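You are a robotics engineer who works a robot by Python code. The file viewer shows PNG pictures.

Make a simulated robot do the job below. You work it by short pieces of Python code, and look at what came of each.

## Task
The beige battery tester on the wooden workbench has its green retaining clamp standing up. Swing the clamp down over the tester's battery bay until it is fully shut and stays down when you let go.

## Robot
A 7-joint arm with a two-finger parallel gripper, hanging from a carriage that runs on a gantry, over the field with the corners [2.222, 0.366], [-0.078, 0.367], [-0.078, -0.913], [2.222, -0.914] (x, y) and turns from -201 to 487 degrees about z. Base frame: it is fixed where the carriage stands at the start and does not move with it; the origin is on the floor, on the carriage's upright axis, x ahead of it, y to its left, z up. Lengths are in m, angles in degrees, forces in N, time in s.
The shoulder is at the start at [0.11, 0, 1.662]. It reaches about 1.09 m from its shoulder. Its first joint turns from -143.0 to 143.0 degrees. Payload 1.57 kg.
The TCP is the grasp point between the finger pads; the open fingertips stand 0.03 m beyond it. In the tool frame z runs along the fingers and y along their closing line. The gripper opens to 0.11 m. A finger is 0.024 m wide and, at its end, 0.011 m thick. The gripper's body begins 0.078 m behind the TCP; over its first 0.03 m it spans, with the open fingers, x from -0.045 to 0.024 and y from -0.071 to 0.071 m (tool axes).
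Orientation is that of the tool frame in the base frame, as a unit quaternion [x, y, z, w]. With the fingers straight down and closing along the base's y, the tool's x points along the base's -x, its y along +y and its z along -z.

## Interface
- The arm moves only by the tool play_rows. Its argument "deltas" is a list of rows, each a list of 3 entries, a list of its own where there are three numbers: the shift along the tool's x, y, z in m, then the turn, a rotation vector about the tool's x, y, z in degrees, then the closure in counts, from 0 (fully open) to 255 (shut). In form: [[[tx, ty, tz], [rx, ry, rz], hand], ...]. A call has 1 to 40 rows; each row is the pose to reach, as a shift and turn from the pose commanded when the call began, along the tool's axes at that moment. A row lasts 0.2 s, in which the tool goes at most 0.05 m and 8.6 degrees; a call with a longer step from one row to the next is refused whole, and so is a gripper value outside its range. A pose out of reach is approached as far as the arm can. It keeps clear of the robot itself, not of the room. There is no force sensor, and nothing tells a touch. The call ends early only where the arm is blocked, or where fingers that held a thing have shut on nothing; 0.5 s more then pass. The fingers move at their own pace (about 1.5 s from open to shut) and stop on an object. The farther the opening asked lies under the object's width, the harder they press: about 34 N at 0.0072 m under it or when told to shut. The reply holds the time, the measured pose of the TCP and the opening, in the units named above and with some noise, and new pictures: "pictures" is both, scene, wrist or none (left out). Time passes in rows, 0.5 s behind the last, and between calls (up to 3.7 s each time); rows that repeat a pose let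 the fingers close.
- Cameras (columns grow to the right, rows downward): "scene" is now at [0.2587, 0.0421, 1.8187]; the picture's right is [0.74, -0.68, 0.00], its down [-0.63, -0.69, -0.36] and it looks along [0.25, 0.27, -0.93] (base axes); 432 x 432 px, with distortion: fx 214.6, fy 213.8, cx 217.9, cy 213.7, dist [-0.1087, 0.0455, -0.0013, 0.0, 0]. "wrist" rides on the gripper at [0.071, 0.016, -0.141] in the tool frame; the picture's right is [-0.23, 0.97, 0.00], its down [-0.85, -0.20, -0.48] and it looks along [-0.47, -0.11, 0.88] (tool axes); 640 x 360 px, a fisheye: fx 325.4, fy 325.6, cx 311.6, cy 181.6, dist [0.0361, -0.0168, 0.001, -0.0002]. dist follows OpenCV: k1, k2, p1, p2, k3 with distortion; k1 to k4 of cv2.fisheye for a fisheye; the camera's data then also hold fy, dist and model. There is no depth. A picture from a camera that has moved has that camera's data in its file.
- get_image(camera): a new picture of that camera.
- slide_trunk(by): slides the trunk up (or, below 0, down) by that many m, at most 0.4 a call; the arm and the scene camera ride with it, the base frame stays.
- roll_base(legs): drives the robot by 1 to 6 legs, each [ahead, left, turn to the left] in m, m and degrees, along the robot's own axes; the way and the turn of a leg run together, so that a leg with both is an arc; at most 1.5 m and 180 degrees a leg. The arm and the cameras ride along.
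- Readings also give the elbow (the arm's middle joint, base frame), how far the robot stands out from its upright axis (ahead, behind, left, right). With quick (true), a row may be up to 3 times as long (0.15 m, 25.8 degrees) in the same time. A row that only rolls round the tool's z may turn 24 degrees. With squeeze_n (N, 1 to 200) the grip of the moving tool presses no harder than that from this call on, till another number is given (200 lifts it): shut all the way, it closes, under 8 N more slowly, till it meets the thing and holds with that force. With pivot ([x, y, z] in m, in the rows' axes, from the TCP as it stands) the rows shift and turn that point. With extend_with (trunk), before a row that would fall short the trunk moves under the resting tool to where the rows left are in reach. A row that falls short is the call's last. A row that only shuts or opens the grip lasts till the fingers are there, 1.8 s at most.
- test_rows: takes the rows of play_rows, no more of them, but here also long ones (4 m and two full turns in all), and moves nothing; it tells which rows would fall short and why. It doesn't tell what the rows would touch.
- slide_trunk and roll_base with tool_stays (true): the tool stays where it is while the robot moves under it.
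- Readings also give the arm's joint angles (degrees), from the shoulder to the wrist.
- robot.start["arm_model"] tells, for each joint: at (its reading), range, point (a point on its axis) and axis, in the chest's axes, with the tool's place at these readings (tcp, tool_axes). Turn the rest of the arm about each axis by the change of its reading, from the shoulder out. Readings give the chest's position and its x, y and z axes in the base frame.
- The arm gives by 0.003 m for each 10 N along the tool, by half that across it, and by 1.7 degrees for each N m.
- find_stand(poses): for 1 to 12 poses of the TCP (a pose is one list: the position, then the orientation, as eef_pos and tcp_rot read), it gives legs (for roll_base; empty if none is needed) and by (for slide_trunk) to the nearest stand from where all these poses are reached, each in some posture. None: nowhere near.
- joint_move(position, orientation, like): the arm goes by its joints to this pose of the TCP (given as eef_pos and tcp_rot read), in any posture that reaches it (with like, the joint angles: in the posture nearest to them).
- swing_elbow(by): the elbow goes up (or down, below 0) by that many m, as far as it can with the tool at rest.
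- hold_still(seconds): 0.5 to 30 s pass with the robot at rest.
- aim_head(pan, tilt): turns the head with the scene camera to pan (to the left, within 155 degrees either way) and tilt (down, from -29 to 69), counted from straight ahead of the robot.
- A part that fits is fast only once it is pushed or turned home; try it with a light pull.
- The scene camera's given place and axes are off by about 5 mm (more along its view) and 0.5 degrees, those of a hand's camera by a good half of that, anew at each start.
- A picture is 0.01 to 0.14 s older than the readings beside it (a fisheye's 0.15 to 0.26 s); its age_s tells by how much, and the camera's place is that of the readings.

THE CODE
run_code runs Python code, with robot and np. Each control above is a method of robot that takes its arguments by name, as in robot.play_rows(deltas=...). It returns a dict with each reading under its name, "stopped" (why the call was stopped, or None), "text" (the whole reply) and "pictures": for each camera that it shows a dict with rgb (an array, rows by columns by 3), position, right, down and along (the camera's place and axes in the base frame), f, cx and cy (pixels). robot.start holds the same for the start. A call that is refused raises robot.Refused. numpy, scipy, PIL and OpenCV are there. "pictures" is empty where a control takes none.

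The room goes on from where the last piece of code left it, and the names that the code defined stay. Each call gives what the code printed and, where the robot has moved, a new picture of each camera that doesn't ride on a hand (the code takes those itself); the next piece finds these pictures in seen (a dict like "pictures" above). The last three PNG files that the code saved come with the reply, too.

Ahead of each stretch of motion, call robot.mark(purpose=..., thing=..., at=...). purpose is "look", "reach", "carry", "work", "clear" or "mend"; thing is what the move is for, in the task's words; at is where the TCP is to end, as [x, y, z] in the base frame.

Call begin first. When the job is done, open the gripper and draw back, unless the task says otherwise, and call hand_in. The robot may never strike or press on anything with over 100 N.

Request:
begin()

```text
The code runs in /workdir/runs/start0.
t: 0.0
eef_pos: [0.7548, -0.2251, 1.3424]
tcp_rot: [0.0, 1.0, 0.001, 0.0]
grip_width: 0.1099
joint angles: [36.3, 35.4, -11.3, 0.7, 6.5, -36.0, -12.6]
elbow: [0.5403, -0.1763, 1.6111]
trunk travel left (down, up): [-0.515, 0.08]
robot x, y, heading: [0.0016, 0.0028, 0.1]
stands out: [0.815, 0.14, 0.125, 0.296]
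chest position: [-0.0, -0.0001, 1.5767]
chest axes: [[1.0, 0.0, 0.0], [0.0, 1.0, 0.0], [0.0, 0.0, 1.0]]
head pan, tilt: [47.4, 68.8]
at 0 s; pictures: scene
```

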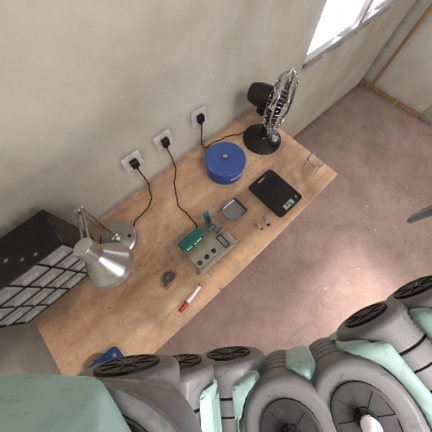

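```python
from PIL import Image
import cv2
print(robot.start.keys())
print(robot.start['arm_model'])
s=robot.get_image(camera='scene'); w=robot.get_image(camera='wrist')
S=s['pictures']['scene']; W=w['pictures']['wrist']
print({k:v for k,v in S.items() if k!='rgb'}); print({k:v for k,v in W.items() if k!='rgb'})
Image.fromarray(S['rgb']).resize((1296,1296),Image.BICUBIC).save('s.png')
Image.fromarray(S['rgb']).crop((165,195,255,285)).resize((1080,1080),Image.BICUBIC).save('sz.png')
Image.fromarray(W['rgb']).save('w.png')
```

```text
dict_keys(['stopped', 'text', 't', 'eef_pos', 'tcp_rot', 'grip_width', 'joint angles', 'elbow', 'trunk travel left (down, up)', 'robot x, y, heading', 'stands out', 'chest position', 'chest axes', 'head pan, tilt', 'pictures', 'arm_model'])
{'at': [36.33, 35.43, -11.28, 0.72, 6.54, -35.96, -12.58], 'range': [[-141.0, 141.0], [-24.0, 37.0], [-36.0, 36.0], [-17.0, 37.0], [-164.0, 164.0], [-39.0, 39.0], [-172.0, 172.0]], 'point': [[0.11, 0.0, 0.085], [0.19, -0.0588, -0.0744], [0.2973, -0.122, -0.0382], [0.5415, -0.1774, 0.034], [0.602, -0.191, 0.054], [0.7547, -0.225, -0.0008], [0.7547, -0.2249, -0.0608]], 'axis': [[0.0, 0.0, -1.0], [-1.7774, -2.4168, 0.0], [0.4521, -0.3325, -1.9197], [-1.0021, -3.8484, 0.4305], [0.9288, -0.2075, 0.307], [-0.6534, -2.928, -0.0023], [0.0002, 0.0008, -1.0]], 'slides': [False, False, False, False, False, False, False], 'tcp': [0.7547, -0.2248, -0.2338], 'tool_axes': [[-1.0, 0.0, -0.0002], [0.0, 1.0, 0.0008], [0.0002, 0.0008, -1.0]]}
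{'position': array([0.2587, 0.0421, 1.8187]), 'right': array([ 0.7364, -0.6765,  0.    ]), 'down': array([-0.6306, -0.6864, -0.3624]), 'along': array([ 0.2452,  0.2668, -0.932 ]), 'f': 214.6, 'cx': 217.9, 'cy': 213.7, 'fy': 213.8, 'dist': array([-0.1087,  0.0455, -0.0013,  0.    ,  0.    ]), 'model': 'radial', 'age_s': 0.114}
{'position': array([ 0.6834, -0.208 ,  1.4821]), 'right': array([2.266e-01, 9.739e-01, 5.000e-04]), 'down': array([ 0.8558, -0.1994,  0.4773]), 'along': array([ 0.465 , -0.1078, -0.8787]), 'f': 325.4, 'cx': 311.6, 'cy': 181.6, 'fy': 325.6, 'dist': array([ 0.0361, -0.0168,  0.001 , -0.0002]), 'model': 'fisheye', 'age_s': 0.179}
at 0 s; pictures: s.png, sz.png, w.png
```

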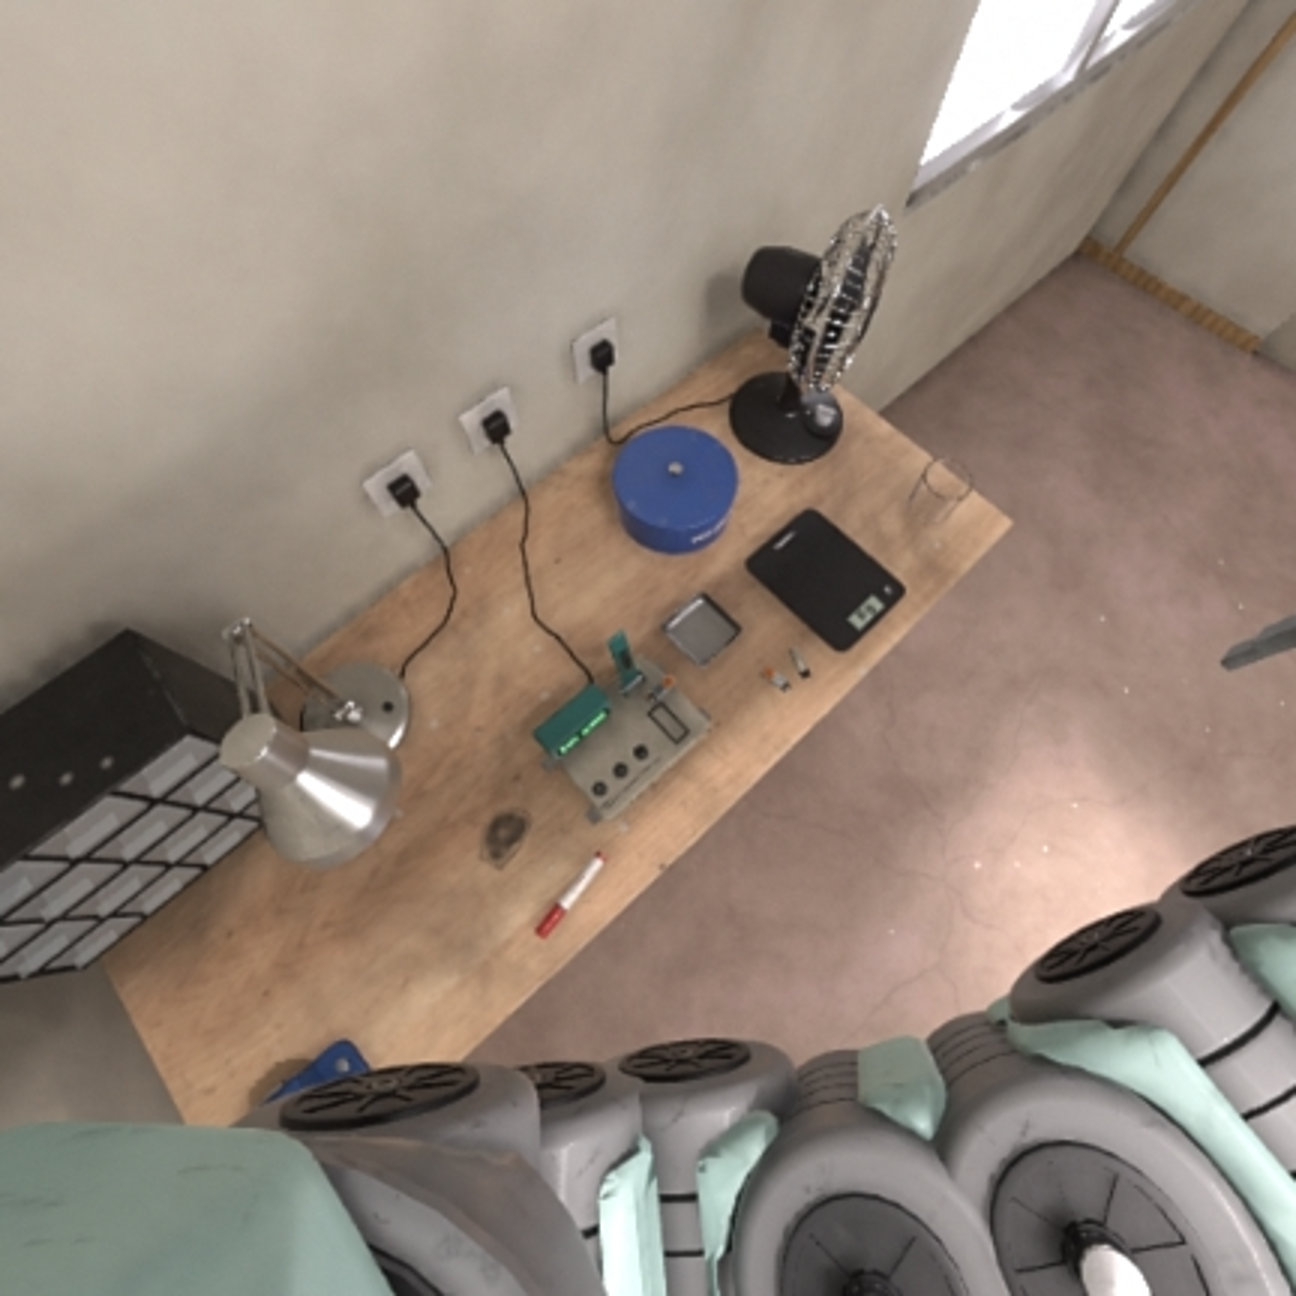

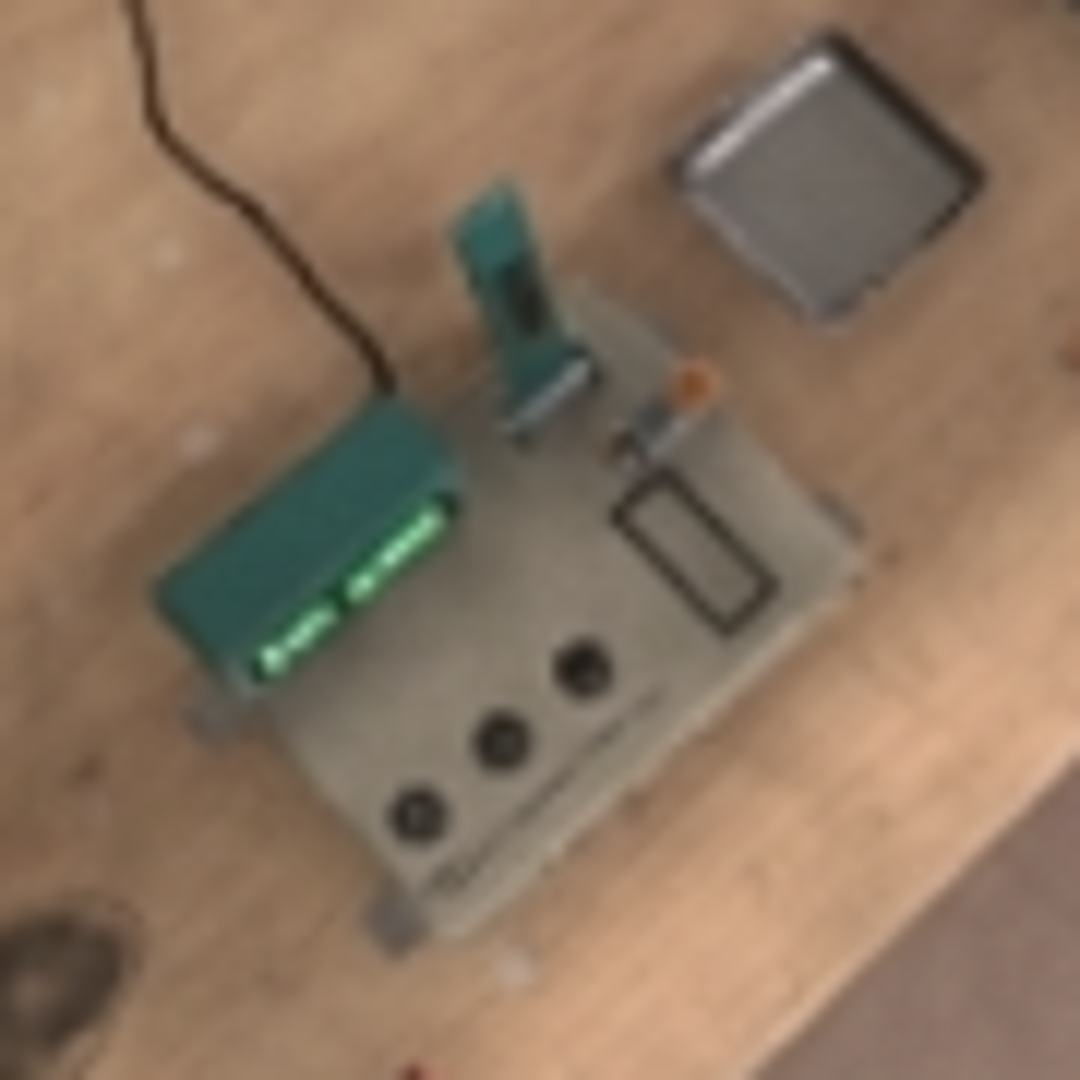

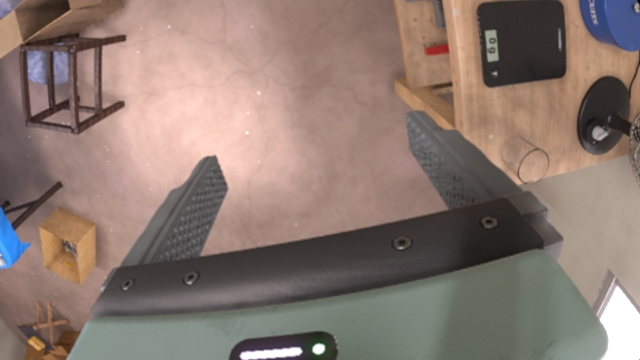

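```python
from scipy.spatial.transform import Rotation as Rot
def Km(c): return np.array([[c['f'],0,c['cx']],[0,c['fy'],c['cy']],[0,0,1.]])
def Rm(c): return np.array([c['right'],c['down'],c['along']]).T
def ray(c,uv):
    p=np.array(uv,float).reshape(1,1,2)
    if c['model']=='fisheye': n=cv2.fisheye.undistortPoints(p,Km(c),np.array(c['dist'],float))
    else: n=cv2.undistortPoints(p,Km(c),np.array(c['dist'],float))
    d=Rm(c)@np.array([*n.ravel(),1]); return d/np.linalg.norm(d)
def proj(c,P):
    P=np.atleast_2d(np.array(P,float)); q=(P-c['position'])@Rm(c)
    if c['model']=='fisheye': u,_=cv2.fisheye.projectPoints(q.reshape(-1,1,3),np.zeros(3),np.zeros(3),Km(c),np.array(c['dist'],float))
    else: u,_=cv2.projectPoints(q,np.zeros(3),np.zeros(3),Km(c),np.array(c['dist'],float))
    return u.reshape(-1,2)
def onz(c,uv,z):
    d=ray(c,uv); return c['position']+d*(z-c['position'][2])/d[2]
def tri(obs):
    A=np.zeros((3,3));b=np.zeros(3)
    for c,uv in obs:
        d=ray(c,uv);M=np.eye(3)-np.outer(d,d);A+=M;b+=M@c['position']
    P=np.linalg.solve(A,b)
    return P,[np.round(proj(c,P)[0]-uv,1) for c,uv in obs]
def zoom(c,box,k,name):
    im=Image.fromarray(c['rgb']).crop(box); im.resize((im.width*k,im.height*k),Image.BICUBIC).save(name)
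np.set_printoptions(precision=4,suppress=True)
print('scale corners')
for a,b in [((905/3-.5,590/3-.5),(485,86)),((810/3-.5,507/3-.5),(566,76)),((843/3-.5,652/3-.5),(476,3))]:
    print(tri([(S,a),(W,b)]))
# average several frames for less grain
fr=[robot.get_image(camera='scene')['pictures']['scene']['rgb'].astype(float) for _ in range(8)]
S['rgb']=np.mean(fr,0).astype(np.uint8)
zoom(S,(195,205,245,255),22,'sz.png')
zoom(W,(380,0,640,220),4,'wz.png')
```

```text
scale corners
(array([0.8636, 0.1011, 0.8922]), [array([ 0. , -0.1]), array([-0.3, -0.3])])
(array([0.8626, 0.3114, 0.8985]), [array([ 0.1, -0.4]), array([-0.6, -0.8])])
(array([0.7017, 0.0972, 0.8977]), [array([-0. ,  0.4]), array([0.8, 0.6])])
at 0 s; pictures: sz.png, wz.png
```

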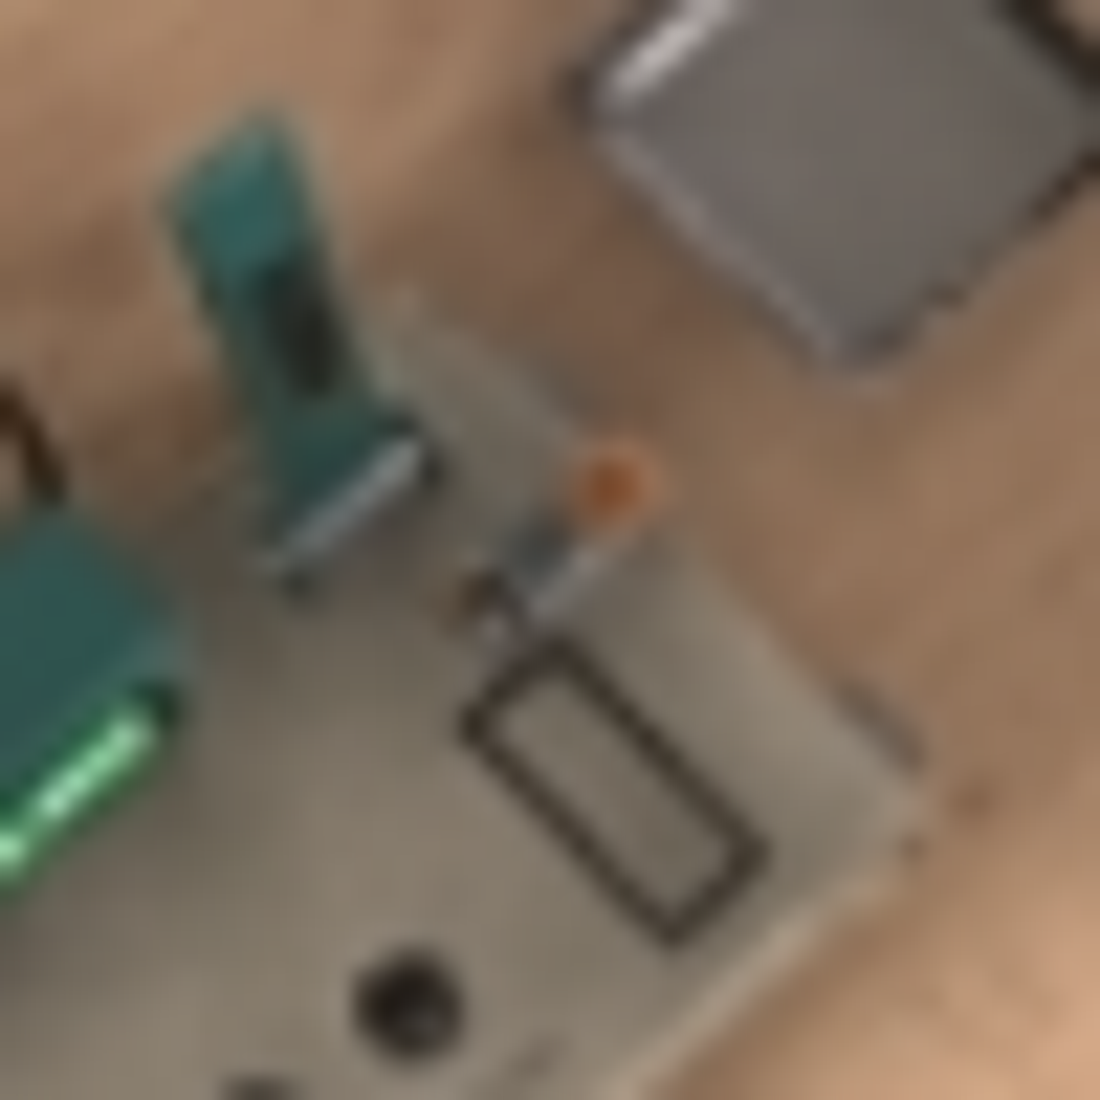

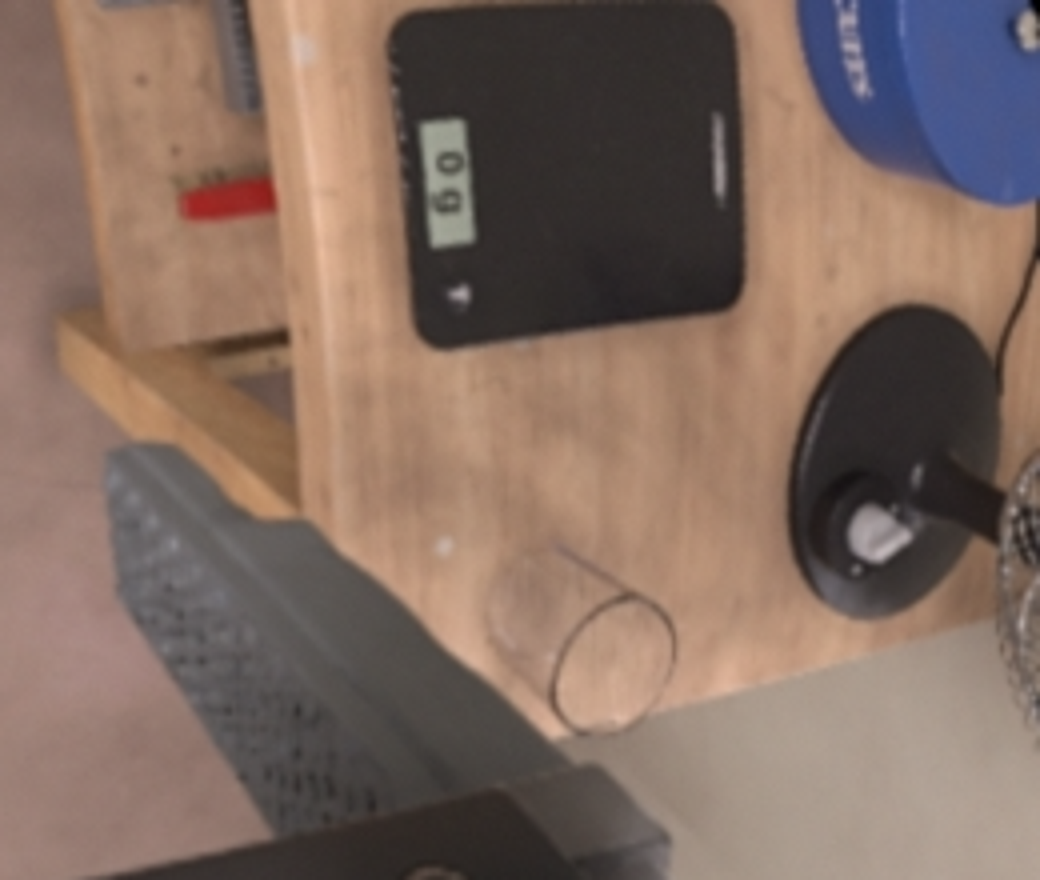

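```python
def zp(x,y): return (195+x/22-.5,205+y/22-.5)
for n,p in dict(hL=(275,565),hR=(425,450),knob=(610,487),boltend=(490,630),bay1=(462,722),bay2=(555,640),bay3=(768,855),bay4=(677,945),corner=(920,805),cornerback=(400,290)).items():
    print(n,[onz(S,zp(*p),z) for z in (0.92,0.95)])
for n,p in dict(tL=(165,200),tR=(268,110)).items():
    print(n,[onz(S,zp(*p),z) for z in (1.03,1.06,1.09)])
def zp2(x,y): return (165+x/12-.5,195+y/12-.5)
for n,p in dict(d1=(150,595),d2=(395,390),d3=(465,470),d4=(235,690),fl=(430,910),fr=(865,555)).items():
    print(n,[onz(S,zp2(*p),z) for z in (0.92,0.97)])
for n,p,z in [('lamp',(330,790),1.15),('lampbase',(355,710),.89),('fan',(840,300),1.15),('tin',(675,475),.98),('wall',(520,500),.88),('edge',(700,835),.88)]:
    print(n,onz(S,(p[0]/3,p[1]/3),z))
```

```text
hL [array([0.4076, 0.2745, 0.92  ]), array([0.4027, 0.2667, 0.95  ])]
hR [array([0.4458, 0.2722, 0.92  ]), array([0.4395, 0.2645, 0.95  ])]
knob [array([0.4677, 0.2414, 0.92  ]), array([0.4607, 0.2348, 0.95  ])]
boltend [array([0.43  , 0.2357, 0.92  ]), array([0.4243, 0.2292, 0.95  ])]
bay1 [array([0.4132, 0.2255, 0.92  ]), array([0.4081, 0.2194, 0.95  ])]
bay2 [array([0.438 , 0.2255, 0.92  ]), array([0.4321, 0.2194, 0.95  ])]
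bay3 [array([0.439 , 0.1655, 0.92  ]), array([0.4329, 0.1614, 0.95  ])]
bay4 [array([0.4137, 0.1645, 0.92  ]), array([0.4086, 0.1604, 0.95  ])]
corner [array([0.4677, 0.1526, 0.92  ]), array([0.4607, 0.1489, 0.95  ])]
cornerback [array([0.465, 0.301, 0.92 ]), array([0.4582, 0.2924, 0.95  ])]
tL [array([0.4203, 0.3107, 1.03  ]), array([0.4142, 0.3004, 1.06  ]), array([0.408 , 0.2902, 1.09  ])]
tR [array([0.4455, 0.3113, 1.03  ]), array([0.4384, 0.301 , 1.06  ]), array([0.4313, 0.2908, 1.09  ])]
d1 [array([0.2712, 0.3146, 0.92  ]), array([0.2705, 0.2995, 0.97  ])]
d2 [array([0.3863, 0.3139, 0.92  ]), array([0.3792, 0.2988, 0.97  ])]
d3 [array([0.3851, 0.2736, 0.92  ]), array([0.3781, 0.2607, 0.97  ])]
d4 [array([0.2719, 0.2676, 0.92  ]), array([0.2711, 0.2551, 0.97  ])]
fl [array([0.2725, 0.1636, 0.92  ]), array([0.2717, 0.1569, 0.97  ])]
fr [array([0.4696, 0.1529, 0.92  ]), array([0.4578, 0.1468, 0.97  ])]
lamp [0.0694 0.3395 1.15  ]
lampbase [0.0922 0.5318 0.89  ]
fan [1.0005 0.4453 1.15  ]
tin [0.6933 0.4658 0.98  ]
wall [0.5131 0.6604 0.88  ]
edge [0.354 0.049 0.88 ]
at 0 s; pictures: none, as the robot has not moved
```

```python
def Rdown(yaw,tilt=0):
    # yaw about base z from the start orientation; tilt about base x
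    return Rot.from_euler('x',tilt,degrees=True)*Rot.from_euler('z',yaw,degrees=True)*Rot.from_quat([0,1,0,0])
cur=dict(p=np.array(robot.start['eef_pos']),R=Rot.from_quat(robot.start['tcp_rot']))
def rows(poses,p0=None,R0=None):
    p0=cur['p'] if p0 is None else p0; R0=cur['R'] if R0 is None else R0
    return [[R0.inv().apply(np.array(p)-p0).tolist(),(R0.inv()*R).as_rotvec(degrees=True).tolist(),int(g)] for p,R,g in poses]
R90=Rdown(90)
P=[(0.43,0.2,1.18),(0.423,0.33,1.09),(0.423,0.2,1.05),(0.423,0.16,0.97),(0.46,0.24,0.97)]
print(robot.find_stand(poses=[list(p)+R90.as_quat().tolist() for p in P])['text'])
print(robot.test_rows(deltas=rows([(p,R90,0) for p in P]))['text'])
```

```text
legs: None
by: None
would fall short: row 1, 2, 3, 4, 5 (row 1: joint 3, 6 at its end (1 is at the shoulder); short by 0.446 m and 73.0 degrees; another posture of the arm reaches the last pose; with extend_with the robot looks for a place from which the rows are in reach)
at 0 s; pictures: scene
```

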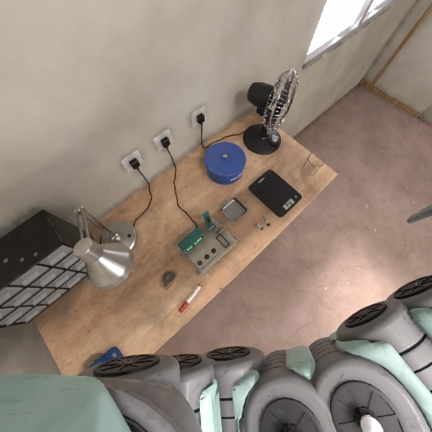

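```python
for p in P:
    print(p,robot.find_stand(poses=[list(p)+R90.as_quat().tolist()])['text'].replace('\n',' '))
def emu(poses,stand,dz=0):
    Rb=Rot.from_euler('z',stand[2],degrees=True)
    return [(Rb.inv().apply(np.array(p)-[stand[0],stand[1],dz]),Rb.inv()*R,g) for p,R,g in poses]
for st in [(0.2,-0.55,90),(0.2,-0.5,90),(0.2,-0.4,90),(0.2,-0.3,90),(0.1,-0.4,70),(0,-0.3,45),(-0.05,-0.3,0)]:
  for dz in (0,-0.15):
    print(st,dz,robot.test_rows(deltas=rows(emu([(p,R90,0) for p in P],st,dz)))['text'])
```

```text
(0.43, 0.2, 1.18) legs: [[0.0, -0.3, 0.0]] by: 0.0
(0.423, 0.33, 1.09) legs: [] by: 0.0
(0.423, 0.2, 1.05) legs: [] by: 0.0
(0.423, 0.16, 0.97) legs: [] by: 0.0
(0.46, 0.24, 0.97) legs: [] by: 0.0
(0.2, -0.55, 90) 0 would fall short: row 2, 3, 4, 5 (row 2: the arm can't take that pose from this posture; short by 0.141 m and 0.0 degrees; no clear posture reaches the last pose from here; it does with the tool turned by [0.0, -30.0, 0.0] degrees about the base axes; with extend_with the robot looks for a place from which the rows are in reach)
(0.2, -0.55, 90) -0.15 would fall short: row 2, 3, 5 (row 2: the arm can't take that pose from this posture; short by 0.137 m and 0.0 degrees; no clear posture reaches the last pose from here; it does with the tool turned by [0.0, -15.0, 0.0] degrees about the base axes; with extend_with the robot looks for a place from which the rows are in reach)
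(0.2, -0.5, 90) 0 would fall short: row 2, 3, 5 (row 2: the arm can't take that pose from this posture; short by 0.087 m and 0.0 degrees; the last pose is in reach with the trunk moved by -0.15 m; with extend_with the robot looks for a place from which the rows are in reach)
(0.2, -0.5, 90) -0.15 would fall short: row 2, 3 (row 2: the arm can't take that pose from this posture; short by 0.073 m and 0.0 degrees; another posture of the arm reaches the last pose; with extend_with the robot looks for a place from which the rows are in reach)
(0.2, -0.4, 90) 0 would fall short: row 1, 2 (row 1: joint 3, 6 at its end (1 is at the shoulder); short by 0.097 m and 0.0 degrees; another posture of the arm reaches the last pose; with extend_with the robot looks for a place from which the rows are in reach)
(0.2, -0.4, 90) -0.15 would fall short: row 1, 2, 3, 4, 5 (row 1: joint 3, 6 at its end (1 is at the shoulder); short by 0.056 m and 0.0 degrees; another posture of the arm reaches the last pose; with extend_with the robot looks for a place from which the rows are in reach)
(0.2, -0.3, 90) 0 would fall short: row 1, 2, 3, 4, 5 (row 1: joint 3, 6 at its end (1 is at the shoulder); short by 0.196 m and 0.0 degrees; another posture of the arm reaches the last pose; with extend_with the robot looks for a place from which the rows are in reach)
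(0.2, -0.3, 90) -0.15 would fall short: row 1, 2, 3, 4, 5 (row 1: joint 3, 6 at its end (1 is at the shoulder); short by 0.155 m and 0.0 degrees; another posture of the arm reaches the last pose; with extend_with the robot looks for a place from which the rows are in reach)
(0.1, -0.4, 70) 0 would fall short: row 1, 2 (row 1: joint 3, 6 at its end (1 is at the shoulder); short by 0.044 m and 4.0 degrees; another posture of the arm reaches the last pose; with extend_with the robot looks for a place from which the rows are in reach)
(0.1, -0.4, 70) -0.15 would fall short: row 1, 3, 4 (row 1: joint 3, 6 at its end (1 is at the shoulder); short by 0.022 m and 3.0 degrees; another posture of the arm reaches the last pose; with extend_with the robot looks for a place from which the rows are in reach)
(0, -0.3, 45) 0 would fall short: row 1, 2 (row 1: joint 3, 6 at its end (1 is at the shoulder); short by 0.163 m and 22.0 degrees; another posture of the arm reaches the last pose; with extend_with the robot looks for a place from which the rows are in reach)
(0, -0.3, 45) -0.15 would fall short: row 1, 2, 3, 4, 5 (row 1: joint 3, 6 at its end (1 is at the shoulder); short by 0.119 m and 18.0 degrees; another posture of the arm reaches the last pose; with extend_with the robot looks for a place from which the rows are in reach)
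(-0.05, -0.3, 0) 0 would fall short: row 1, 2, 3, 4, 5 (row 1: joint 3, 6 at its end (1 is at the shoulder); short by 0.636 m and 73.0 degrees; the last pose is in reach with the trunk moved by -0.1 m; with extend_with the robot looks for a place from which the rows are in reach)
(-0.05, -0.3, 0) -0.15 would fall short: row 1, 2, 3, 4, 5 (row 1: joint 3, 6 at its end (1 is at the shoulder); short by 0.608 m and 71.0 degrees; another posture of the arm reaches the last pose; with extend_with the robot looks for a place from which the rows are in reach)
at 0 s; pictures: scene
```

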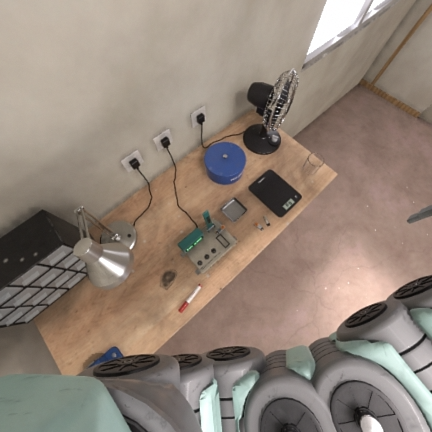

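```python
from scipy.optimize import least_squares
rng_=np.array(robot.start['arm_model']['range']); q0=np.array(robot.start['arm_model']['at'])
def rx(a):c,s=np.cos(a),np.sin(a);return np.array([[1,0,0],[0,c,-s],[0,s,c]])
def ry(a):c,s=np.cos(a),np.sin(a);return np.array([[c,0,s],[0,1,0],[-s,0,c]])
def rz(a):c,s=np.cos(a),np.sin(a);return np.array([[c,-s,0],[s,c,0],[0,0,1]])
def fk_(q):
    q=np.radians(q);p=np.array([0.11,0,0.085]);R=rz(-q[0]);pts=[p];dn=np.array([0,0,-1.])
    seq=[(0.085,ry(-q[1])),(0.0651,ry(-q[1])),(0.0651,ry(-q[1])),(0.0651,rx(-q[2])),(0.0651,rx(-q[2]))]+[(0.0651,ry(-q[3]))]*4+[(0.0651,rz(-q[4])),(0.0595,ry(-q[5])),(0.0651,ry(-q[5])),(0.0651,ry(-q[5])),(0.06,rz(-q[6])),(0.173,np.eye(3))]
    for d,M in seq:
        p=p+R@dn*d;R=R@M;pts.append(p)
    return p,R,np.array(pts)
p_,R_,pts=fk_(q0);print(p_,R_)
Roff=R_.T@np.array(robot.start['arm_model']['tool_axes']).T;print(Roff)
def fk(q):
    p,R,pts=fk_(q);return p,R@Roff,pts
import matplotlib; matplotlib.use('Agg'); import matplotlib.pyplot as plt
fig,ax=plt.subplots(1,3,figsize=(15,6))
for a_,t in zip(ax,(-20,0,25)):
  X=[]
  for a in np.linspace(-22,35,50):
    for b in np.linspace(-16,35,50):
        c=(t-3*a-4*b)/3
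        if abs(c)<37: p=fk_([0,a,0,b,0,c,0])[0];X.append([p[0]-.11,p[2]+1.5767,b])
  X=np.array(X);a_.scatter(X[:,0],X[:,1],c=np.where(X[:,2]<0,'r','b'),s=5);a_.grid();a_.set_aspect('equal');a_.set_title(str(t))
plt.savefig('ws.png')
```

```text
[ 0.7546 -0.2247 -0.2337] [[ 1.     -0.0001 -0.0001]
 [ 0.0001  1.     -0.0008]
 [ 0.0001  0.0008  1.    ]]
[[-1.      0.0001  0.0001]
 [ 0.0001  1.      0.    ]
 [-0.0001  0.     -1.    ]]
Traceback (most recent call last):
  File "code6", line 17, in <module>
    import matplotlib; matplotlib.use('Agg'); import matplotlib.pyplot as plt
    ^^^^^^^^^^^^^^^^^
ModuleNotFoundError: No module named 'matplotlib'
at 0 s; pictures: none, as the robot has not moved
```

```python
ims=[]
for t in (-20,0,25):
  im=np.full((600,550,3),255,np.uint8)
  for r in np.arange(0,1.11,.1): cv2.line(im,(int(r*500),0),(int(r*500),600),(200,200,200));cv2.putText(im,'%.1f'%r,(int(r*500),595),0,.4,(0,0,0))
  for z in np.arange(.5,1.71,.1): cv2.line(im,(0,int((1.7-z)*500)),(550,int((1.7-z)*500)),(200,200,200));cv2.putText(im,'%.1f'%z,(0,int((1.7-z)*500)),0,.4,(0,0,0))
  for a in np.linspace(-22,36,50):
    for b in np.linspace(-16,36,50):
        c=(t-3*a-4*b)/3
        if abs(c)<38:
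            p=fk_([0,a,0,b,0,c,0])[0];cv2.circle(im,(int((p[0]-.11)*500),int((1.7-p[2]-1.5767)*500)),2,(255,0,0) if b<0 else (0,0,255),-1)
  ims.append(im)
Image.fromarray(np.hstack(ims)).save('ws.png')
```

```text
at 0 s; pictures: ws.png
```

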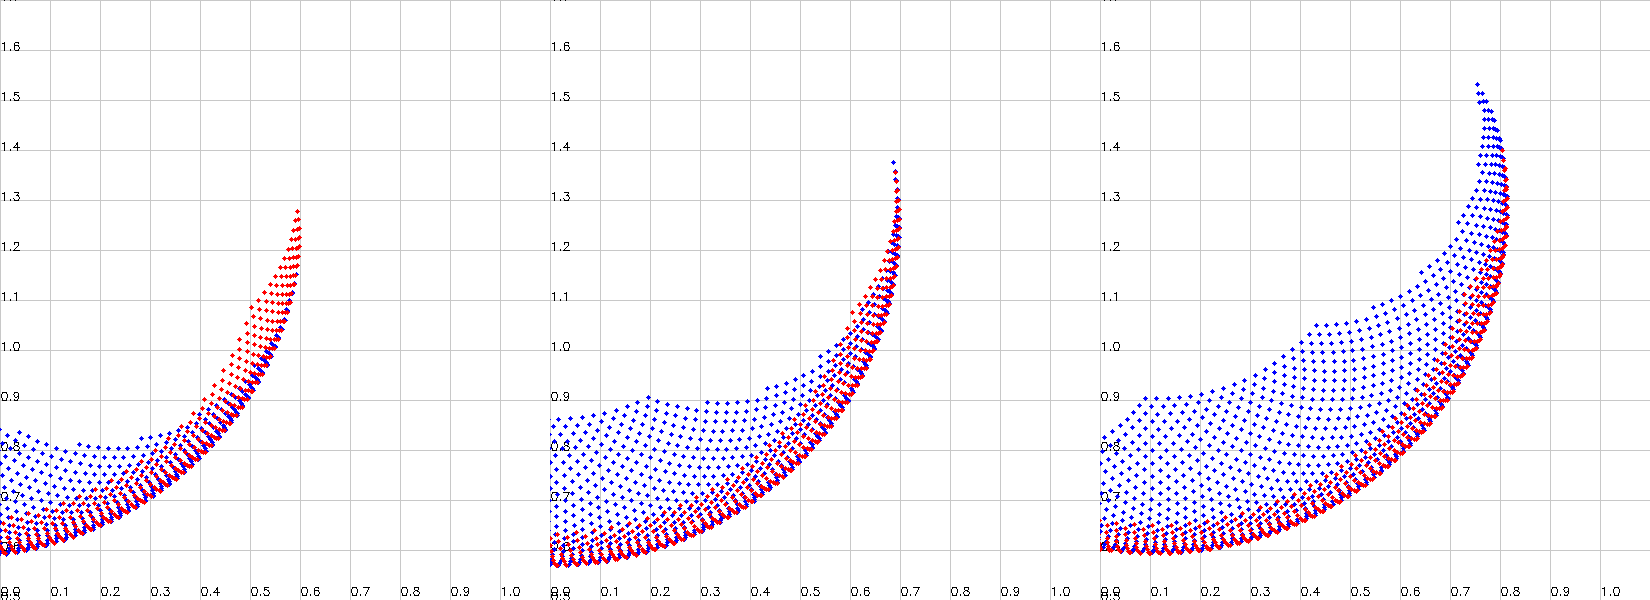

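```python
H=np.array([0.423,0.268,0.945])
def path():
    L=[(0.423,0.30,1.20),(0.423,0.32,1.13),(0.423,0.32,1.07)]
    for a in (90,70,50,30,15,0,-5):
        L.append((0.423,H[1]-0.095*np.cos(np.radians(a))+0.012,H[2]+0.095*np.sin(np.radians(a))+0.03))
    L+= [(0.423,0.22,1.05),(0.423,0.27,1.15)]
    return [(p,R90,255) for p in L]
for hd in (90,105):
 for sy in (-0.33,-0.30,-0.26):
  for dz in (0,0.07):
    t=Rot.from_euler('z',hd,degrees=True).apply([0.7548-.11,-0.2251,0])
    sh=np.array([0.423-t[0],sy]); c=sh-0.11*np.array([np.cos(np.radians(hd)),np.sin(np.radians(hd))])
    print(hd,sy,dz,c,robot.test_rows(deltas=rows(emu(path(),(c[0],c[1],hd),dz)))['text'][:210])
```

```text
90 -0.33 0 [ 0.1979 -0.44  ] would fall short: row 3 (row 3: the arm can't take that pose from this posture; short by 0.06 m and 0.0 degrees; another posture of the arm reaches the last pose; with extend_with the robot looks for a place fr
90 -0.33 0.07 [ 0.1979 -0.44  ] would fall short: row 2, 3 (row 2: the arm can't take that pose from this posture; short by 0.035 m and 0.0 degrees; another posture of the arm reaches the last pose; with extend_with the robot looks for a plac
90 -0.3 0 [ 0.1979 -0.41  ] every row is in reach
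90 -0.3 0.07 [ 0.1979 -0.41  ] would fall short: row 3 (row 3: the arm can't take that pose from this posture; short by 0.021 m and 0.0 degrees; another posture of the arm reaches the last pose; with extend_with the robot looks for a place f
90 -0.26 0 [ 0.1979 -0.37  ] every row is in reach
90 -0.26 0.07 [ 0.1979 -0.37  ] every row is in reach
105 -0.33 0 [ 0.4009 -0.4363] every row is in reach
105 -0.33 0.07 [ 0.4009 -0.4363] every row is in reach
105 -0.3 0 [ 0.4009 -0.4063] every row is in reach
105 -0.3 0.07 [ 0.4009 -0.4063] every row is in reach
105 -0.26 0 [ 0.4009 -0.3663] would fall short: row 1, 2, 3, 12 (row 1: joint 3, 6 at its end (1 is at the shoulder); short by 0.066 m and 6.0 degrees; the last pose is in reach with the trunk moved by 0.05 m; with extend_with the robot loo
105 -0.26 0.07 [ 0.4009 -0.3663] every row is in reach
at 0 s; pictures: scene
```

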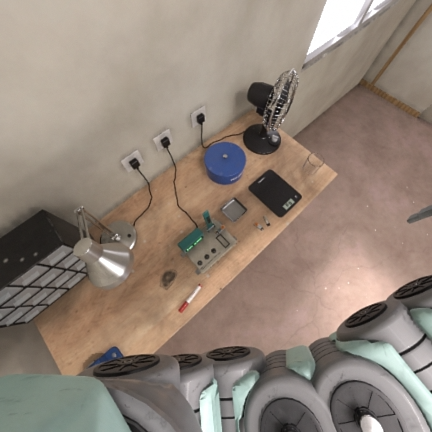

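```python
def upd(r):
    cur['p']=np.array(r['eef_pos']);cur['R']=Rot.from_quat(r['tcp_rot']);print(r['text'])
def snap(cam='wrist',n=4):
    L=[robot.get_image(camera=cam)['pictures'][cam] for _ in range(n)]
    c=dict(L[-1]);c['rgb']=np.mean([l['rgb'] for l in L],0).astype(np.uint8)
    for k in ('position','right','down','along'): c[k]=np.mean([l[k] for l in L],0)
    return c
th=np.pi/2;V=np.array([[np.sin(th),-(1-np.cos(th))],[1-np.cos(th),np.sin(th)]])/th
a,l=np.linalg.solve(V,[0.198,-0.395])
robot.mark(purpose='reach',thing='green retaining clamp',at=[0.423,0.36,1.342])
r=robot.roll_base(legs=[[float(a),float(l),90]]);upd(r)
W1=snap();Image.fromarray(W1['rgb']).resize((1280,720),Image.BICUBIC).save('w.png')
```

```text
t: 4.2
eef_pos: [0.4384, 0.348, 1.343]
tcp_rot: [-0.697, 0.717, 0.0, 0.001]
grip_width: 0.1099
joint angles: [36.3, 35.4, -11.3, 0.7, 6.5, -36.0, -12.6]
elbow: [0.3857, 0.1371, 1.6142]
trunk travel left (down, up): [-0.515, 0.08]
robot x, y, heading: [0.1916, -0.4005, 88.6]
stands out: [0.815, 0.14, 0.125, 0.296]
chest position: [0.1921, -0.4005, 1.577]
chest axes: [[0.0276, 0.9996, 0.0], [-0.9996, 0.0276, 0.0], [0.0, 0.0, 1.0]]
head pan, tilt: [47.4, 68.8]
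cut short: leg 1
at 4 s; pictures: scene, w.png
```

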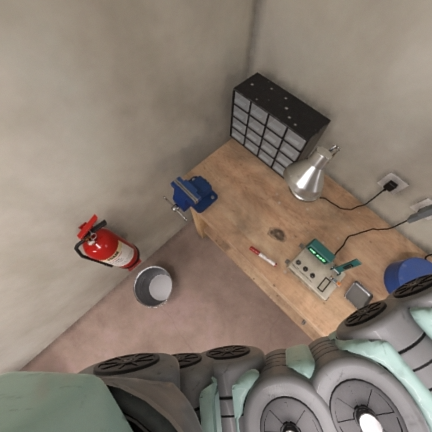

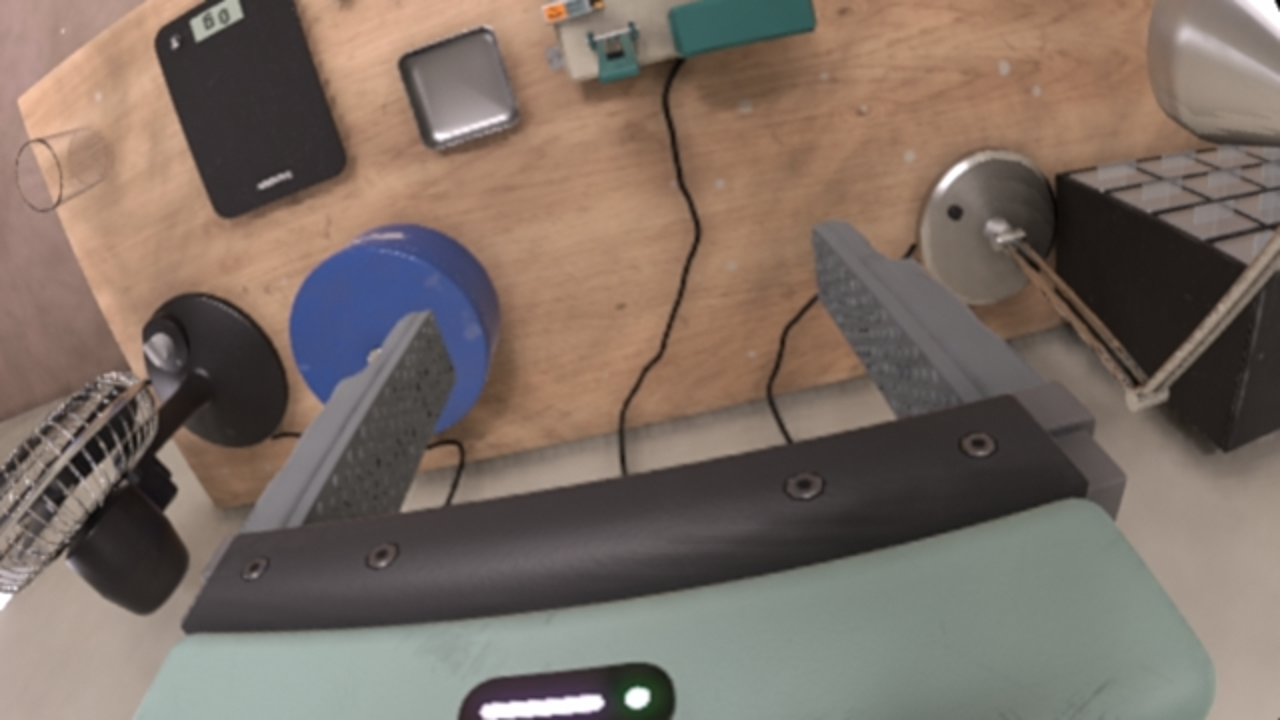

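```python
S2=snap('scene',8);W1=snap('wrist',8)
zoom(S2,(310,245,370,305),18,'sz.png')
zoom(W1,(255,0,355,55),13,'wz.png')
zoom(S,(245,205,280,240),24,'sz2.png')
```

```text
at 4 s; pictures: sz.png, wz.png, sz2.png
```

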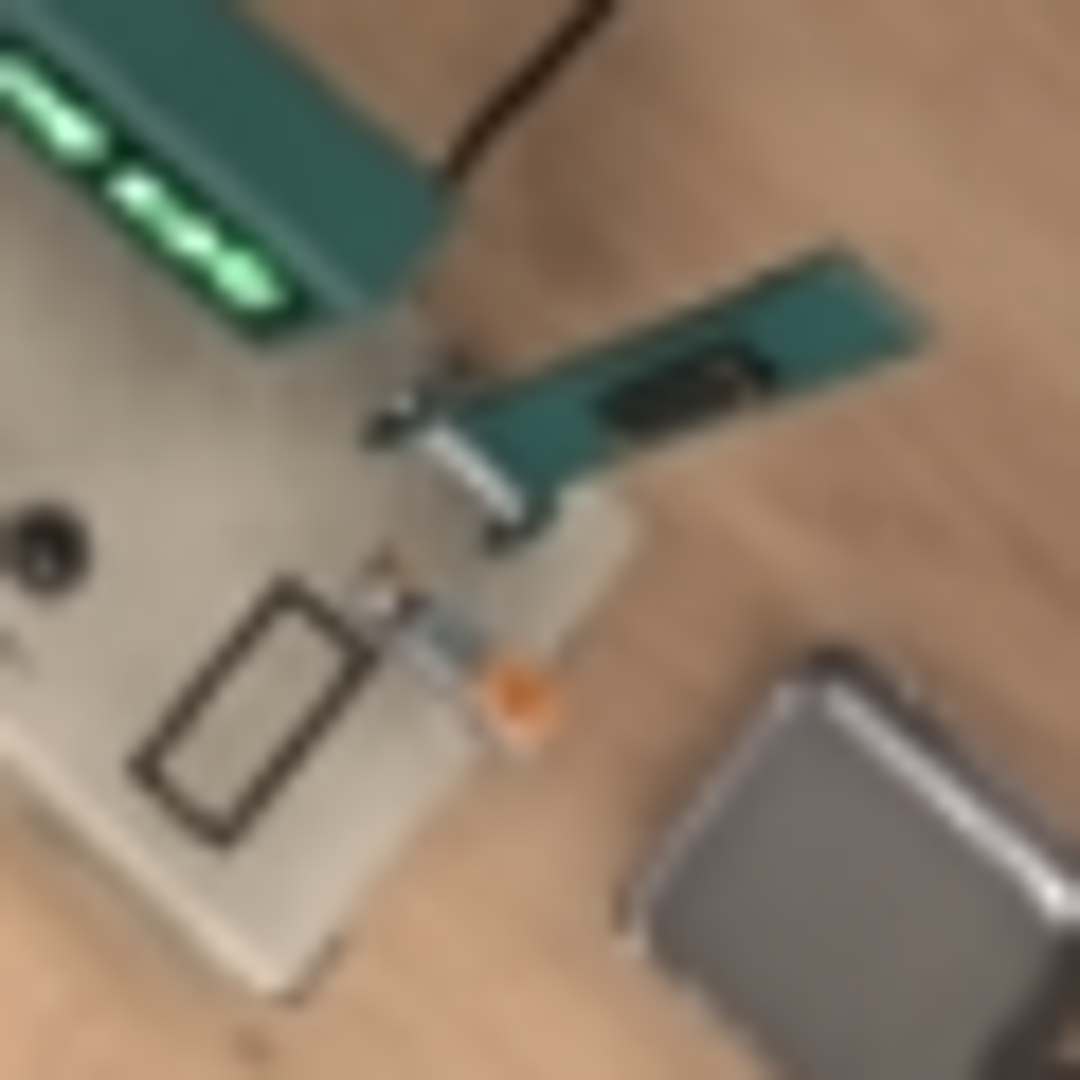

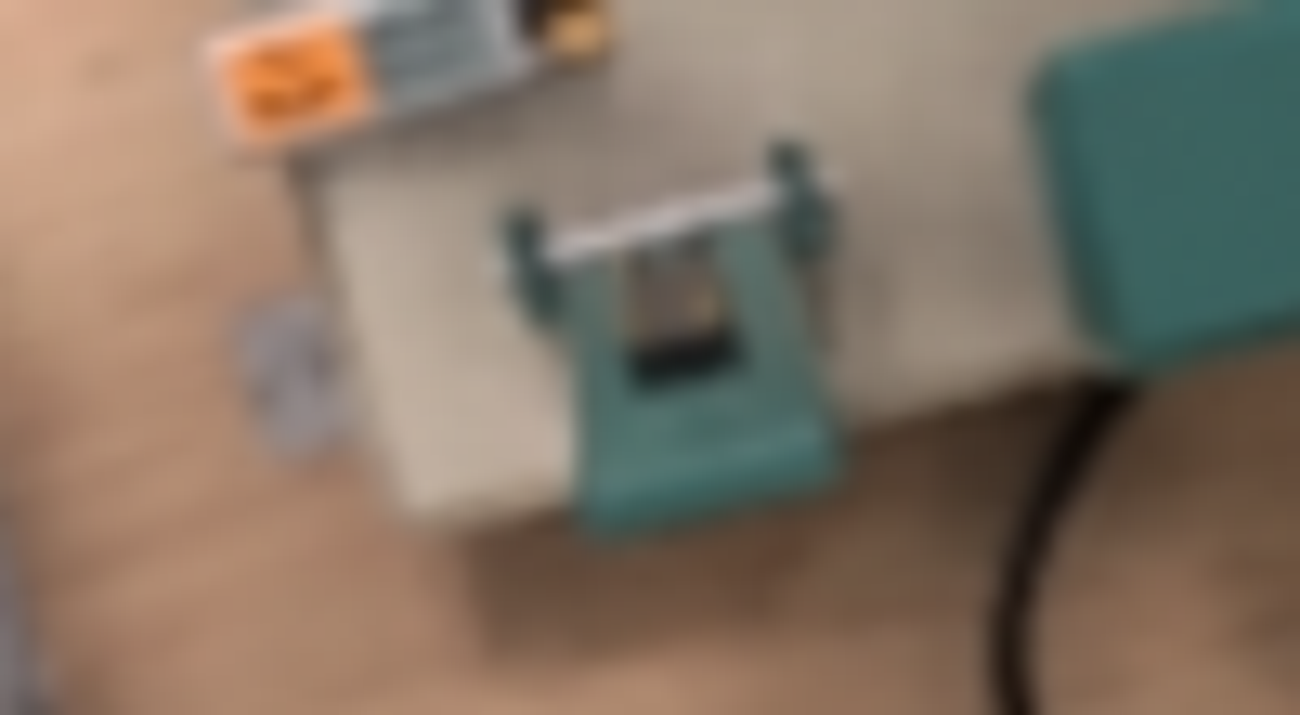

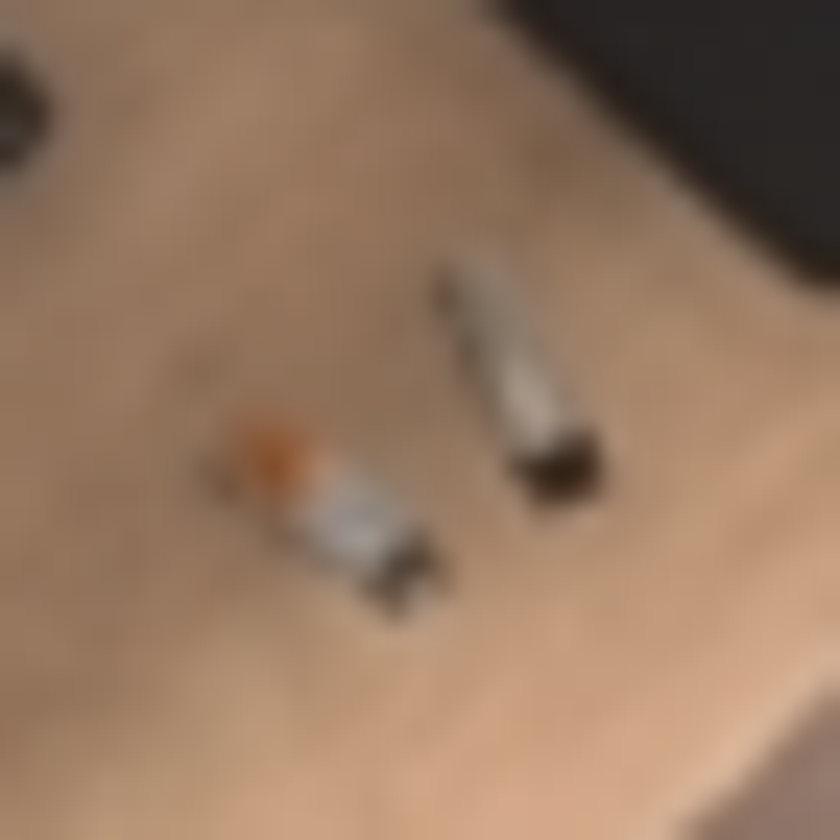

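```python
def Z(box,k): return lambda x,y:(box[0]+x/k-.5,box[1]+y/k-.5)
a=Z((195,205),22);b=Z((310,245),18);c=Z((255,0),13)
O=dict(hL=[(S,a(268,570)),(S2,b(398,405)),(W1,c(835,178))],hR=[(S,a(435,442)),(S2,b(540,525)),(W1,c(492,262))],
 tipL=[(S,a(165,200)),(S2,b(835,245)),(W1,c(840,455))],tipR=[(S,a(268,110)),(S2,b(930,325)),(W1,c(585,520))],
 orange=[(S,a(610,485)),(S2,b(520,695)),(W1,c(295,78))],
 backcorner=[(S,a(400,290)),(S2,b(640,520)),(W1,c(410,520))],
 bay1=[(S,a(468,722)),(S2,b(290,583))],bay2=[(S,a(555,648)),(S2,b(372,655))],bay3=[(S,a(762,855)),(S2,b(222,842))],bay4=[(S,a(677,938)),(S2,b(135,770))])
for k,v in O.items(): print(k,*tri(v))
```

```text
hL [0.4072 0.2718 0.9355] [array([ 0.5, -0.8]), array([-0.8, -0.8]), array([-0.6, -1. ])]
hR [0.4493 0.2714 0.935 ] [array([ 0.2, -1.1]), array([-0.8, -0.2]), array([ 0.3, -1.1])]
tipL [0.4159 0.2988 1.0698] [array([ 0.5, -0.9]), array([-0.9, -0.6]), array([-0.3, -1.2])]
tipR [0.44   0.2993 1.0692] [array([ 0.5, -0.9]), array([-0.8, -0.5]), array([ 0.4, -0.9])]
orange [0.4692 0.2414 0.9287] [array([ 0.3, -0.7]), array([-0.8, -0.8]), array([-1. , -0.9])]
backcorner [0.4708 0.3017 0.9158] [array([ 0.9, -0.6]), array([-0.7, -1.1]), array([-0.3, -0.6])]
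bay1 [0.4123 0.2183 0.9447] [array([ 0.7, -0.1]), array([-0.3, -0.7])]
bay2 [0.4336 0.2167 0.9502] [array([ 0.7, -0.2]), array([-0.3, -0.7])]
bay3 [0.435  0.1615 0.9462] [array([ 0.6, -0.1]), array([-0.2, -0.6])]
bay4 [0.4129 0.1614 0.9417] [array([ 0.5, -0.1]), array([-0.2, -0.5])]
at 4 s; pictures: none, as the robot has not moved
```

```python
from scipy.spatial.transform import Slerp
def RL(lean,yaw=180): return Rot.from_euler('y',lean,degrees=True)*Rdown(yaw)
def seg(p0,R0,p1,R1,g,n,ease=0.5,ctrl=None):
    sl=Slerp([0,1],Rot.concatenate([R0,R1]));out=[];p0=np.array(p0,float);p1=np.array(p1,float)
    for i in range(1,n+1):
        u=i/n;s=min(1,(1-ease)*u+ease*(3*u*u-2*u**3))
        p=p0+(p1-p0)*s if ctrl is None else (1-s)**2*p0+2*s*(1-s)*np.array(ctrl)+s*s*p1
        out.append((p,sl(s),g))
    return out
Rg=RL(22);print(Rg.as_matrix())
hov=np.array([0.515,0.24,1.064])
L=seg(cur['p'],cur['R'],hov,Rg,140,14,ease=0.4,ctrl=(0.50,0.33,1.18))
print(robot.test_rows(deltas=rows(L))['text'])
L2=L+[((0.47,0.24,0.953),Rg,140),((0.47,0.24,0.965),Rg,140),((0.52,0.24,0.965),Rg,140),((0.52,0.24,0.91),Rg,140),((0.54,0.24,0.98),Rg,140),((0.5,0.33,1.07),RL(10),255),((0.428,0.33,1.07),RL(0),255)]+[(np.array(p)+[0.005,0,0],RL(0),g) for p,R,g in path()[3:]]
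print(robot.test_rows(deltas=rows(L2))['text'])
```

```text
[[ 0.9272 -0.     -0.3746]
 [-0.     -1.      0.    ]
 [-0.3746  0.     -0.9272]]
would fall short: row 12, 13, 14 (row 12: the arm can't take that pose from this posture; short by 0.009 m and 3.0 degrees; the last pose is in reach with the trunk moved by -0.05 m; with extend_with the robot looks for a place from which the rows are in reach)
would fall short: row 12, 13, 14, 15, 16, 17, 18, 19, 20, 21 (row 12: the arm can't take that pose from this posture; short by 0.009 m and 3.0 degrees; another posture of the arm reaches the last pose; with extend_with the robot looks for a place from which the rows are in reach)
at 4 s; pictures: scene
```

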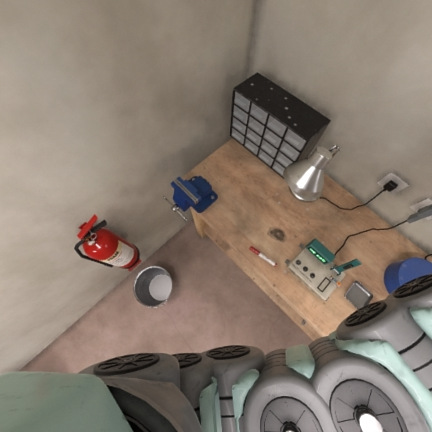

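```python
def plan(lean,off):
    Rg=RL(lean);ax=Rg.apply([0,0,1]);tip=np.array([0.461,0.24,0.925]);g=tip-0.03*ax;hov=g-0.11*ax;off=np.array(off)
    p0=cur['p']+off
    L=seg(p0,cur['R'],hov,Rg,140,13,ease=0.3,ctrl=(p0+hov)/2+[0.01,0.03,-0.02])
    L+=[(g,Rg,140),(g+[0.05,0,0.012],Rg,140),(g+[0.05,0,-0.045],Rg,140),(g+[0.05,0,-0.045]-0.07*ax,Rg,140),((0.5,0.33,1.08),RL(lean/2),255),((0.428,0.325,1.075),RL(0),255)]+[(np.array(p)+[0.005,0,0],RL(0),g_) for p,R,g_ in path()[3:]]
    return [(np.array(p)-off,R,g_) for p,R,g_ in L]
for lean in (12,20):
    for off in [(0,0,0),(0,0,-0.06),(0,0,-0.12),(0.1,0,0),(0.2,0,0),(0.1,0.03,0),(0.15,0.03,0),(0.25,0.02,0)]:
        print(lean,off,robot.test_rows(deltas=rows(plan(lean,off)))['text'][:170])
```

```text
12 (0, 0, 0) would fall short: row 15, 16, 17, 18, 19 (row 15: the arm can't take that pose from this posture; short by 0.034 m and 0.0 degrees; another posture of the arm reaches the
12 (0, 0, -0.06) would fall short: row 16, 17, 18 (row 16: the arm can't take that pose from this posture; short by 0.036 m and 0.0 degrees; another posture of the arm reaches the last po
12 (0, 0, -0.12) would fall short: row 18, 21, 22, 23, 24, 25, 26, 27, 28 (row 18: the arm can't take that pose from this posture; short by 0.023 m and 1.0 degrees; another posture of the
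12 (0.1, 0, 0) every row is in reach
12 (0.2, 0, 0) would fall short: row 28 (row 28: joint 3, 6 at its end (1 is at the shoulder); short by 0.02 m and 0.0 degrees; the last pose is in reach with the trunk moved by 0.05 m;
12 (0.1, 0.03, 0) would fall short: row 28 (row 28: joint 3, 6 at its end (1 is at the shoulder); short by 0.026 m and 0.0 degrees; the last pose is in reach with the trunk moved by 0.05 m
12 (0.15, 0.03, 0) would fall short: row 28 (row 28: joint 3, 6 at its end (1 is at the shoulder); short by 0.033 m and 0.0 degrees; the last pose is in reach with the trunk moved by 0.05 m
12 (0.25, 0.02, 0) would fall short: row 28 (row 28: joint 3, 6 at its end (1 is at the shoulder); short by 0.031 m and 0.0 degrees; the last pose is in reach with the trunk moved by 0.05 m
20 (0, 0, 0) would fall short: row 13, 14, 15, 16, 17, 18, 19 (row 13: the arm can't take that pose from this posture; short by 0.009 m and 3.0 degrees; another posture of the arm rea
20 (0, 0, -0.06) would fall short: row 15, 16, 17, 18, 22, 23, 24, 27, 28 (row 15: the arm can't take that pose from this posture; short by 0.04 m and 0.0 degrees; another posture of the 
20 (0, 0, -0.12) would fall short: row 16, 17, 18, 21, 22, 23, 24, 25, 26, 27, 28 (row 16: the arm can't take that pose from this posture; short by 0.058 m and 0.0 degrees; another postur
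20 (0.1, 0, 0) would fall short: row 16, 17, 22, 23, 24, 27, 28 (row 16: the arm can't take that pose from this posture; short by 0.039 m and 0.0 degrees; another posture of the arm rea
20 (0.2, 0, 0) would fall short: row 28 (row 28: joint 3, 6 at its end (1 is at the shoulder); short by 0.02 m and 0.0 degrees; the last pose is in reach with the trunk moved by 0.05 m;
20 (0.1, 0.03, 0) would fall short: row 28 (row 28: joint 3, 6 at its end (1 is at the shoulder); short by 0.026 m and 0.0 degrees; the last pose is in reach with the trunk moved by 0.05 m
20 (0.15, 0.03, 0) would fall short: row 28 (row 28: joint 3, 6 at its end (1 is at the shoulder); short by 0.032 m and 0.0 degrees; the last pose is in reach with the trunk moved by 0.05 m
20 (0.25, 0.02, 0) would fall short: row 28 (row 28: joint 3, 6 at its end (1 is at the shoulder); short by 0.031 m and 0.0 degrees; the last pose is in reach with the trunk moved by 0.05 m
at 4 s; pictures: scene
```

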